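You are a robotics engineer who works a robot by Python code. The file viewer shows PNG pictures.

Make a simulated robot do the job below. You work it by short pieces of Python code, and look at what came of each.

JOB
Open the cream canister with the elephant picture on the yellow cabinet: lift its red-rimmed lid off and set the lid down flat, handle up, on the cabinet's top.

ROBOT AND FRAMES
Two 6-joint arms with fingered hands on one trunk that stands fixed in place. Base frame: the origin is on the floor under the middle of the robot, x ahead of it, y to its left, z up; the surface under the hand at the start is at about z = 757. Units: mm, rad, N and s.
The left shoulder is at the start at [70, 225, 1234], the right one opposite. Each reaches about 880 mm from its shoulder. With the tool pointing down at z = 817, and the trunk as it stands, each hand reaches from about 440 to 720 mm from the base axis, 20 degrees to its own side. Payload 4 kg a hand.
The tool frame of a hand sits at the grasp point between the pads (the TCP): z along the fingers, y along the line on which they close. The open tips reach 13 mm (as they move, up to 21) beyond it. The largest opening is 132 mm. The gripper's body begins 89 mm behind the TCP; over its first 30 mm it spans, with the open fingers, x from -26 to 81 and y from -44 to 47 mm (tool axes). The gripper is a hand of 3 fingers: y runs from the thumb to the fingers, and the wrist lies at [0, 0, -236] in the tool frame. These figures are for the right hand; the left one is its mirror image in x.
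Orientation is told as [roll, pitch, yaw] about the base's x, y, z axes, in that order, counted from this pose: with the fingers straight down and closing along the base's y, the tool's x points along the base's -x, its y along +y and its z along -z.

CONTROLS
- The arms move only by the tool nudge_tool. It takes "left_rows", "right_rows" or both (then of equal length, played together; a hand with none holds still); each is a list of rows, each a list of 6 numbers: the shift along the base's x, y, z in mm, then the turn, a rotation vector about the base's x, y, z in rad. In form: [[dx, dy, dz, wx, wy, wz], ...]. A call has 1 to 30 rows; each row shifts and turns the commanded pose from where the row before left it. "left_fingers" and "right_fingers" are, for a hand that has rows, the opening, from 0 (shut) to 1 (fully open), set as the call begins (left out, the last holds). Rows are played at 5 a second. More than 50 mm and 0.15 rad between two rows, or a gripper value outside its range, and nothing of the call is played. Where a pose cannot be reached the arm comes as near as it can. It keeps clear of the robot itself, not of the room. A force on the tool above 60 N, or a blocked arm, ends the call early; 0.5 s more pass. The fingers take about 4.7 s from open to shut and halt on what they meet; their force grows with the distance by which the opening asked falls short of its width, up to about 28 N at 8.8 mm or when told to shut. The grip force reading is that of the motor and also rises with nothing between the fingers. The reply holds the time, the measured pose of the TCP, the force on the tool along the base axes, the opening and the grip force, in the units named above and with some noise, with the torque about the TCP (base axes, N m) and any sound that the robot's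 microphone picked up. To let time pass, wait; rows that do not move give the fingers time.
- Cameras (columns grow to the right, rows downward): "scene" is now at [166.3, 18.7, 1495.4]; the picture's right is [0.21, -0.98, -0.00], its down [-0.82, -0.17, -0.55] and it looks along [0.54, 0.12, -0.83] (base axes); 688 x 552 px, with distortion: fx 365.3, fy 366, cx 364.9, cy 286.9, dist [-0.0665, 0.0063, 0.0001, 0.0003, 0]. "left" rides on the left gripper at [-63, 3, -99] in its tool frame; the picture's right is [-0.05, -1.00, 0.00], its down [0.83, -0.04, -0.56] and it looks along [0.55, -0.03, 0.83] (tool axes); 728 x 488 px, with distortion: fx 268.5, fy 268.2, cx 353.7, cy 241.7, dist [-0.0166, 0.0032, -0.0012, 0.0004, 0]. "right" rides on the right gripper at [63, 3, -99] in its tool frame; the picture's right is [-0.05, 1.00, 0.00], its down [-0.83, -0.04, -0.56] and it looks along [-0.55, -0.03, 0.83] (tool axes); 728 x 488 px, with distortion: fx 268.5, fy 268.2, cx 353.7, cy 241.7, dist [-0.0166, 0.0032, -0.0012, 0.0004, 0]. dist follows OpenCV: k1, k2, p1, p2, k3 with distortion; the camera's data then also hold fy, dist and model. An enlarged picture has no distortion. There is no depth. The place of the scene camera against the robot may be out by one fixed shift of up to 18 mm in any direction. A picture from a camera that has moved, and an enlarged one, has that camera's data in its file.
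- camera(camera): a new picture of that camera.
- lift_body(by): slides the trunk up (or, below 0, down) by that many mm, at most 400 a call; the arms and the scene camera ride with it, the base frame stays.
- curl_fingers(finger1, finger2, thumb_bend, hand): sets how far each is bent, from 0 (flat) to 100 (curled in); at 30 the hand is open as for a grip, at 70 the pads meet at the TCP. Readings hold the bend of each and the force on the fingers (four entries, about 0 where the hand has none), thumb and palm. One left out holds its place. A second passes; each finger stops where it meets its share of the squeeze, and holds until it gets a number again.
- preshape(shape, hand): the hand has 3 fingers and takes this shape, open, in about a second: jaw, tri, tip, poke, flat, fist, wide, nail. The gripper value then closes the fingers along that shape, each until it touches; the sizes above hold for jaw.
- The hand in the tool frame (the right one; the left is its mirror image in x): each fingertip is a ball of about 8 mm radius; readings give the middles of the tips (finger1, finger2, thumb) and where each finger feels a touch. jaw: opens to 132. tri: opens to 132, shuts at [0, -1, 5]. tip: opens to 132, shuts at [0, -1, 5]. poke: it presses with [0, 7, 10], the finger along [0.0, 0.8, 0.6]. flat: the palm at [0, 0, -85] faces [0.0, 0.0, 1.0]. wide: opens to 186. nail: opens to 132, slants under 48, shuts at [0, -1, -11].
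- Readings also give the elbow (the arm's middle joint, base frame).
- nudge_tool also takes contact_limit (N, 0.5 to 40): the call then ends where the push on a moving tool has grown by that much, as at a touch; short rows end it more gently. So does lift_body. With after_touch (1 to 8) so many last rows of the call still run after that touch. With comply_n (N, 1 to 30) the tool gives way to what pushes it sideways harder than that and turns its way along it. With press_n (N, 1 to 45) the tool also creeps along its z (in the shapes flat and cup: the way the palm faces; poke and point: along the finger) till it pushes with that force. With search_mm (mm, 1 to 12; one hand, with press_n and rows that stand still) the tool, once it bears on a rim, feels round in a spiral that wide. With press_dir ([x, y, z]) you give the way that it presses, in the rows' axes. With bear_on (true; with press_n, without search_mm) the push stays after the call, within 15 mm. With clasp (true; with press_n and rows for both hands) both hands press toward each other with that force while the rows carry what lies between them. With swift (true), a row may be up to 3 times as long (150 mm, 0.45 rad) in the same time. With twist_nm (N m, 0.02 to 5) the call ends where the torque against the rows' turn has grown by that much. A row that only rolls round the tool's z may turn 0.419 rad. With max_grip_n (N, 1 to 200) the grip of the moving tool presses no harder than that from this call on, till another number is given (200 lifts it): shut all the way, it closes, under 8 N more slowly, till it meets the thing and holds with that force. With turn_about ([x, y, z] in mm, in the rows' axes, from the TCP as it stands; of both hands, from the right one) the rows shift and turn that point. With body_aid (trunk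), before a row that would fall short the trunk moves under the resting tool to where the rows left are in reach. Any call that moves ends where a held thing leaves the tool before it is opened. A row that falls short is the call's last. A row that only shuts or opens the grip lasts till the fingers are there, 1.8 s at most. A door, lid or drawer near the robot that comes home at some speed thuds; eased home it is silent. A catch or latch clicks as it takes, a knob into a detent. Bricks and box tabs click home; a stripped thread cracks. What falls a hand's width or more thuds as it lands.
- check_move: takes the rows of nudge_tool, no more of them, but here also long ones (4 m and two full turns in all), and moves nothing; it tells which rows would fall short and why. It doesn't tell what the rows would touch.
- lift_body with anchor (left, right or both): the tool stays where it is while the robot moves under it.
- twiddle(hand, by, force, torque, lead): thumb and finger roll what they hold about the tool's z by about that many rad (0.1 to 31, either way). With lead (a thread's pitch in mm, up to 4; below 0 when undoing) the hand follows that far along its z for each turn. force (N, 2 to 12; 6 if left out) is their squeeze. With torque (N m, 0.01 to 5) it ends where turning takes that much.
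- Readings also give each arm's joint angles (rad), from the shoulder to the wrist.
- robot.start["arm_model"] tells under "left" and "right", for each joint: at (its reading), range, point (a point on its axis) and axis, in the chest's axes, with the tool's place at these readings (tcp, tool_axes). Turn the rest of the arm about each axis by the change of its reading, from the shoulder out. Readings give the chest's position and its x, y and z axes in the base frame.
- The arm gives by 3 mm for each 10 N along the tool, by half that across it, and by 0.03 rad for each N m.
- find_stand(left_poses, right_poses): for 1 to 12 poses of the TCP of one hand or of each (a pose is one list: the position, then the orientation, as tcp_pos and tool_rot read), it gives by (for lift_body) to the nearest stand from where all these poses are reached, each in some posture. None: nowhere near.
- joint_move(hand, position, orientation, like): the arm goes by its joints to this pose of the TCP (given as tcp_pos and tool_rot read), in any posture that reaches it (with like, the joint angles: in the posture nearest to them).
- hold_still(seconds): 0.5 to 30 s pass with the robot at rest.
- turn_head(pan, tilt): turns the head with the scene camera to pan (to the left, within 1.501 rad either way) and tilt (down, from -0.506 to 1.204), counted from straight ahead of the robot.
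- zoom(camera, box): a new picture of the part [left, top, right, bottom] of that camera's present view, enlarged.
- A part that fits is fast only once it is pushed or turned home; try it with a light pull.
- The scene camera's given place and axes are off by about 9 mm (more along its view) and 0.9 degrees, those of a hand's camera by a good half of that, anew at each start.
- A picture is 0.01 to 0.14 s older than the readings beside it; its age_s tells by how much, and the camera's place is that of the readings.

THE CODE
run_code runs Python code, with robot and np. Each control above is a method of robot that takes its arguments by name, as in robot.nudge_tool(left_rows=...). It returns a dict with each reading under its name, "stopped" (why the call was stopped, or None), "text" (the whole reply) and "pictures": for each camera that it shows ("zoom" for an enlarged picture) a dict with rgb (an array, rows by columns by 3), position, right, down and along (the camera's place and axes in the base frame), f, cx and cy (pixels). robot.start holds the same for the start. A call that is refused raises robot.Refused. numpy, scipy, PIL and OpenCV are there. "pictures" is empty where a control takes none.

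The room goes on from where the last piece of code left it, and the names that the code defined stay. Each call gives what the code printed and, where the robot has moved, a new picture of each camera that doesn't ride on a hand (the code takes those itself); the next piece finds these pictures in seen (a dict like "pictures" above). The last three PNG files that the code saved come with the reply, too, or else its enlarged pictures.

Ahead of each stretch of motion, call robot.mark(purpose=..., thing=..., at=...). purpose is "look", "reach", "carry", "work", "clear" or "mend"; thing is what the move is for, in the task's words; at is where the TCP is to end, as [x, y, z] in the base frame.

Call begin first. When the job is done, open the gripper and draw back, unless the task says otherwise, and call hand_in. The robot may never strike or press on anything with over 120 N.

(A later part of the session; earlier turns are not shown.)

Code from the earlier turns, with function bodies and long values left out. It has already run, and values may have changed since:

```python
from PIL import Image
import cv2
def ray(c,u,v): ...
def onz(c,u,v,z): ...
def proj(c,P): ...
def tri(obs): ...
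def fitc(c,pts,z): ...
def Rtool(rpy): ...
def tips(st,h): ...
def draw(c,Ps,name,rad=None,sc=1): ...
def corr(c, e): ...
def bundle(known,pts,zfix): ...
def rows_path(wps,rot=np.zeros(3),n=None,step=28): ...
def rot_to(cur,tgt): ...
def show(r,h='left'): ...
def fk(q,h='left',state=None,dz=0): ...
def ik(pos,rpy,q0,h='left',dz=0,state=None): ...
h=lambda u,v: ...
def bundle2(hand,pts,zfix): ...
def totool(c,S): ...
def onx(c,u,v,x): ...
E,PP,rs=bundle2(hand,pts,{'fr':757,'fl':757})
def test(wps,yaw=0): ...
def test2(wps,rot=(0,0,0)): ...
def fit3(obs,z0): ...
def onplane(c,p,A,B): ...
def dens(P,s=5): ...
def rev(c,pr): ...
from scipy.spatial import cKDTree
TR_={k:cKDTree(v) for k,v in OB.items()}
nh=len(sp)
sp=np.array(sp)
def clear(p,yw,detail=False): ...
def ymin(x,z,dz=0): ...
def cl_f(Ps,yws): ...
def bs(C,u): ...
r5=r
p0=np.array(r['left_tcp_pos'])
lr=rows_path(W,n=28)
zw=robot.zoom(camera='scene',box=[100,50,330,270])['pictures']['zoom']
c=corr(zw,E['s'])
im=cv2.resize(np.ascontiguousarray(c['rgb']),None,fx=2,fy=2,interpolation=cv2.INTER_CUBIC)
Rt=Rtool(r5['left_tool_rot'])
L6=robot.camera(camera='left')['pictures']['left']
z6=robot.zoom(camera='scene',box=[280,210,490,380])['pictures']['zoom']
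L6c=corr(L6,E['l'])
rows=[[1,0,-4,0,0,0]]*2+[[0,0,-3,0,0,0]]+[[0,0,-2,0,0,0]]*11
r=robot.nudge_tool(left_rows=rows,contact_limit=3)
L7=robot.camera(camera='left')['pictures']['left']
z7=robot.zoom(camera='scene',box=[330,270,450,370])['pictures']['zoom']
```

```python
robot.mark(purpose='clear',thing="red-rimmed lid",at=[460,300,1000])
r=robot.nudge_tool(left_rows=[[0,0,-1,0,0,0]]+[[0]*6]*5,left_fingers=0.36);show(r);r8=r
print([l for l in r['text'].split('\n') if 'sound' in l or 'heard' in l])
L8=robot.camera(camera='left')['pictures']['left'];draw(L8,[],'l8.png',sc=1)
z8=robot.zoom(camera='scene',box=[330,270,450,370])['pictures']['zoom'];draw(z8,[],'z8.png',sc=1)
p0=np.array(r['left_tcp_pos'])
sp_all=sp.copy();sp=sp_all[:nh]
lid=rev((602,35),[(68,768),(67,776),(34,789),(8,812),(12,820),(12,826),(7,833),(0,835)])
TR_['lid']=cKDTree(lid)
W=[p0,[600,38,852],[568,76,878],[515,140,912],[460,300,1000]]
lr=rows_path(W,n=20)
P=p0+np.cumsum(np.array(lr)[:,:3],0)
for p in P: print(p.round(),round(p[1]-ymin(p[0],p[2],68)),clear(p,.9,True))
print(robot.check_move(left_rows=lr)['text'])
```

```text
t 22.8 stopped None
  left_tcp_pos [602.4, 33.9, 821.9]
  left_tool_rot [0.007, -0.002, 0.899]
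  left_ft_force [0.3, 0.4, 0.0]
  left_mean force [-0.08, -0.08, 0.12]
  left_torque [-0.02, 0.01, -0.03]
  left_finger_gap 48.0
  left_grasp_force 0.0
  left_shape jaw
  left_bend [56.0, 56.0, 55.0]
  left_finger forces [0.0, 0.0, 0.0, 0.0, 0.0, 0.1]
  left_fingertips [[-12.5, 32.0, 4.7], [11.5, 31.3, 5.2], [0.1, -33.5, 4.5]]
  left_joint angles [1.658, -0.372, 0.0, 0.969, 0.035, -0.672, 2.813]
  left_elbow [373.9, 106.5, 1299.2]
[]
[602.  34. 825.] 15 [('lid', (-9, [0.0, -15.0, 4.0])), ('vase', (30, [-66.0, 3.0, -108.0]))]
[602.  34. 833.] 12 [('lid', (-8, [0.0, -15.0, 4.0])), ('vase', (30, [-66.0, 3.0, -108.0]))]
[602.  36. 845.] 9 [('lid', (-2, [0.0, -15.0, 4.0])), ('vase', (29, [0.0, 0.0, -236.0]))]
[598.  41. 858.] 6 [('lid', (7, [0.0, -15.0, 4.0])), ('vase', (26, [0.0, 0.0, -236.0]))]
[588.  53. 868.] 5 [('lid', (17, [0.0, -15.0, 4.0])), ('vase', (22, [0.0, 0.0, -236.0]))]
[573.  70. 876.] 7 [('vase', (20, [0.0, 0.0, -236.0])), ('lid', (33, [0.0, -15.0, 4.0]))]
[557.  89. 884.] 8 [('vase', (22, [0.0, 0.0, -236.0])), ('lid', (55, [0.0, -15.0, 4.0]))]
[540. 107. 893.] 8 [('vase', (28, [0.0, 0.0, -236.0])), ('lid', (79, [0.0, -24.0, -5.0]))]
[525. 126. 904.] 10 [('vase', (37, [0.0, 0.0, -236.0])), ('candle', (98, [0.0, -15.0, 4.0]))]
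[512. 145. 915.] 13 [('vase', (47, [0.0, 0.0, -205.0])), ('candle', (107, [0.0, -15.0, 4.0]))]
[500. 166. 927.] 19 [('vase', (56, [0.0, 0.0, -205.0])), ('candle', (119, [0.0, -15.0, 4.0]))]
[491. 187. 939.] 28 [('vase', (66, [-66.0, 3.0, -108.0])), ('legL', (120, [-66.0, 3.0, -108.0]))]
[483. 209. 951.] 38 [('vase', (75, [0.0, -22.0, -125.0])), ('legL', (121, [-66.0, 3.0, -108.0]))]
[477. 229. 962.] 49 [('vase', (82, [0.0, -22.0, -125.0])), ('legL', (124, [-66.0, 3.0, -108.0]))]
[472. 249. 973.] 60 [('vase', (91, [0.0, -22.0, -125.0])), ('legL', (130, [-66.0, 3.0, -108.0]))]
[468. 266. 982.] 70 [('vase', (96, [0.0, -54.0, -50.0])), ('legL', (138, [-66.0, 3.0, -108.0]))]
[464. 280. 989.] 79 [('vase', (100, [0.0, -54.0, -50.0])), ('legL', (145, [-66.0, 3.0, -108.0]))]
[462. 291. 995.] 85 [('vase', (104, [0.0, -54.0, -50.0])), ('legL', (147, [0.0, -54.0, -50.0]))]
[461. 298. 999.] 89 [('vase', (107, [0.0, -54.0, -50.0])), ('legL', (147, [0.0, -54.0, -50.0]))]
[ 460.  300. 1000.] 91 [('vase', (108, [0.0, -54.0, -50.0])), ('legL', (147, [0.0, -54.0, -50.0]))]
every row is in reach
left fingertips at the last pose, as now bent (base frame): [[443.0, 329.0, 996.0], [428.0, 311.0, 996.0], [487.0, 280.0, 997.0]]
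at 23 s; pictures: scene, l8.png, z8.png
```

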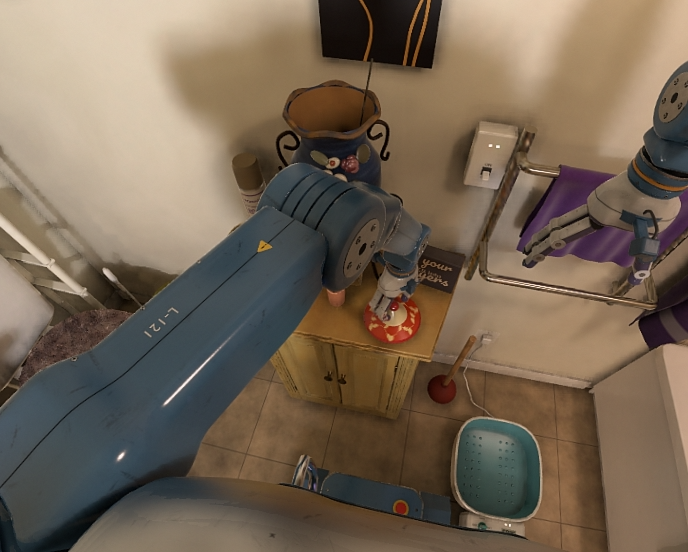

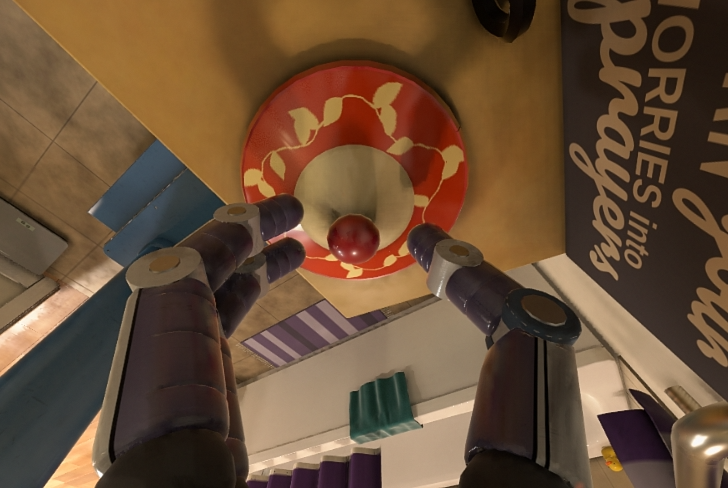

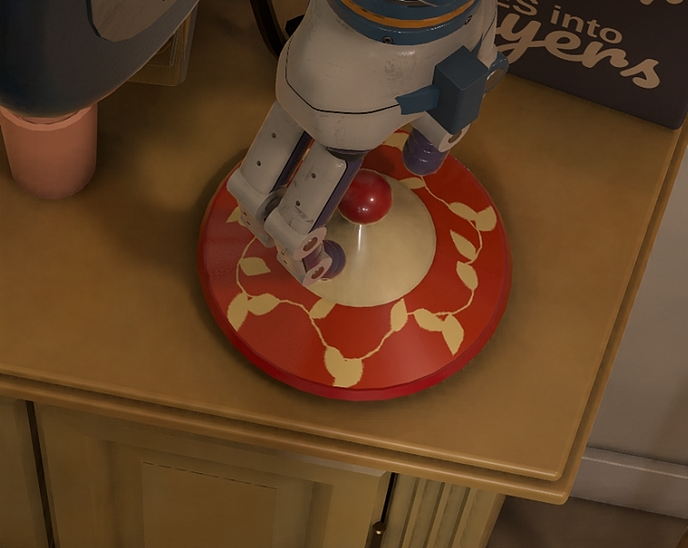

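```python
robot.mark(purpose='clear',thing="red-rimmed lid",at=[460,300,1000])
r=robot.nudge_tool(left_rows=lr,left_fingers=1.0);show(r);r9=r
print([l for l in r['text'].split('\n') if 'sound' in l or 'heard' in l])
z9=robot.zoom(camera='scene',box=[200,70,490,380])['pictures']['zoom']
c=corr(z9,E['s'])
draw(c,[PP['wick'],PP['seam'],PP['curlend'],PP['fr'],[709.3,-104.7,757],[741.7,71.7,757]],'z9.png',sc=2)
z10=robot.zoom(camera='scene',box=[330,270,450,370])['pictures']['zoom'];draw(z10,[],'z10.png',sc=1)
```

```text
t 27.3 stopped None
  left_tcp_pos [460.6, 300.2, 1002.5]
  left_tool_rot [0.0, 0.002, 0.896]
  left_ft_force [0.5, -0.9, 0.0]
  left_torque [0.02, -0.03, 0.01]
  left_finger_gap 132.0
  left_grasp_force 0.1
  left_shape jaw
  left_bend [29.0, 30.0, 30.0]
  left_finger forces [0.0, 0.0, 0.0, 0.0, 0.0, 0.0]
  left_fingertips [[-11.4, 74.1, 5.1], [12.6, 75.0, 4.5], [0.4, -75.1, 4.8]]
  left_joint angles [2.482, 0.387, 0.0, 2.07, -0.723, -0.463, 2.887]
  left_elbow [276.7, 347.3, 1519.1]
[]
at 27 s; pictures: scene, z9.png, z10.png
```

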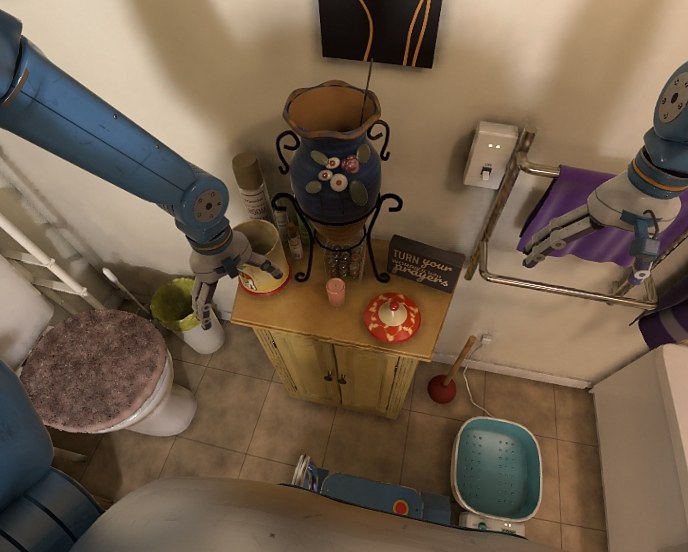

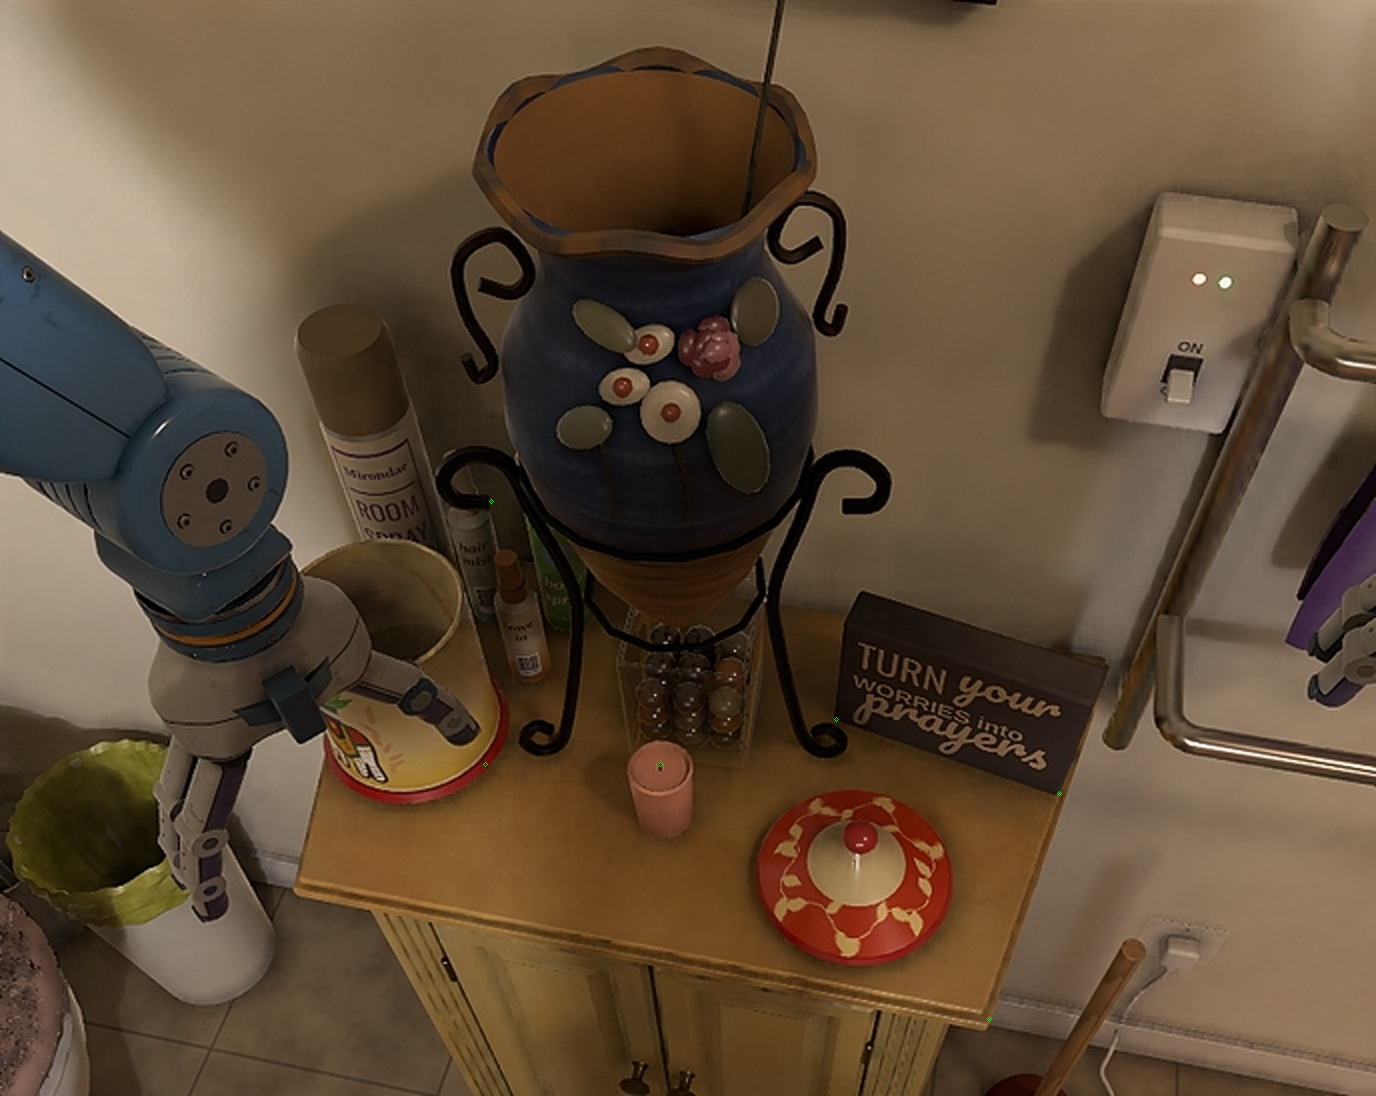

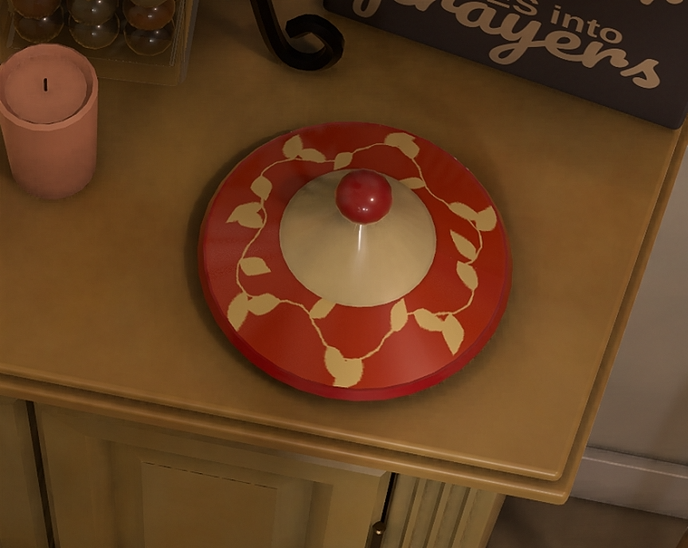

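Request:
hand_in()

```text
Handed in.
```

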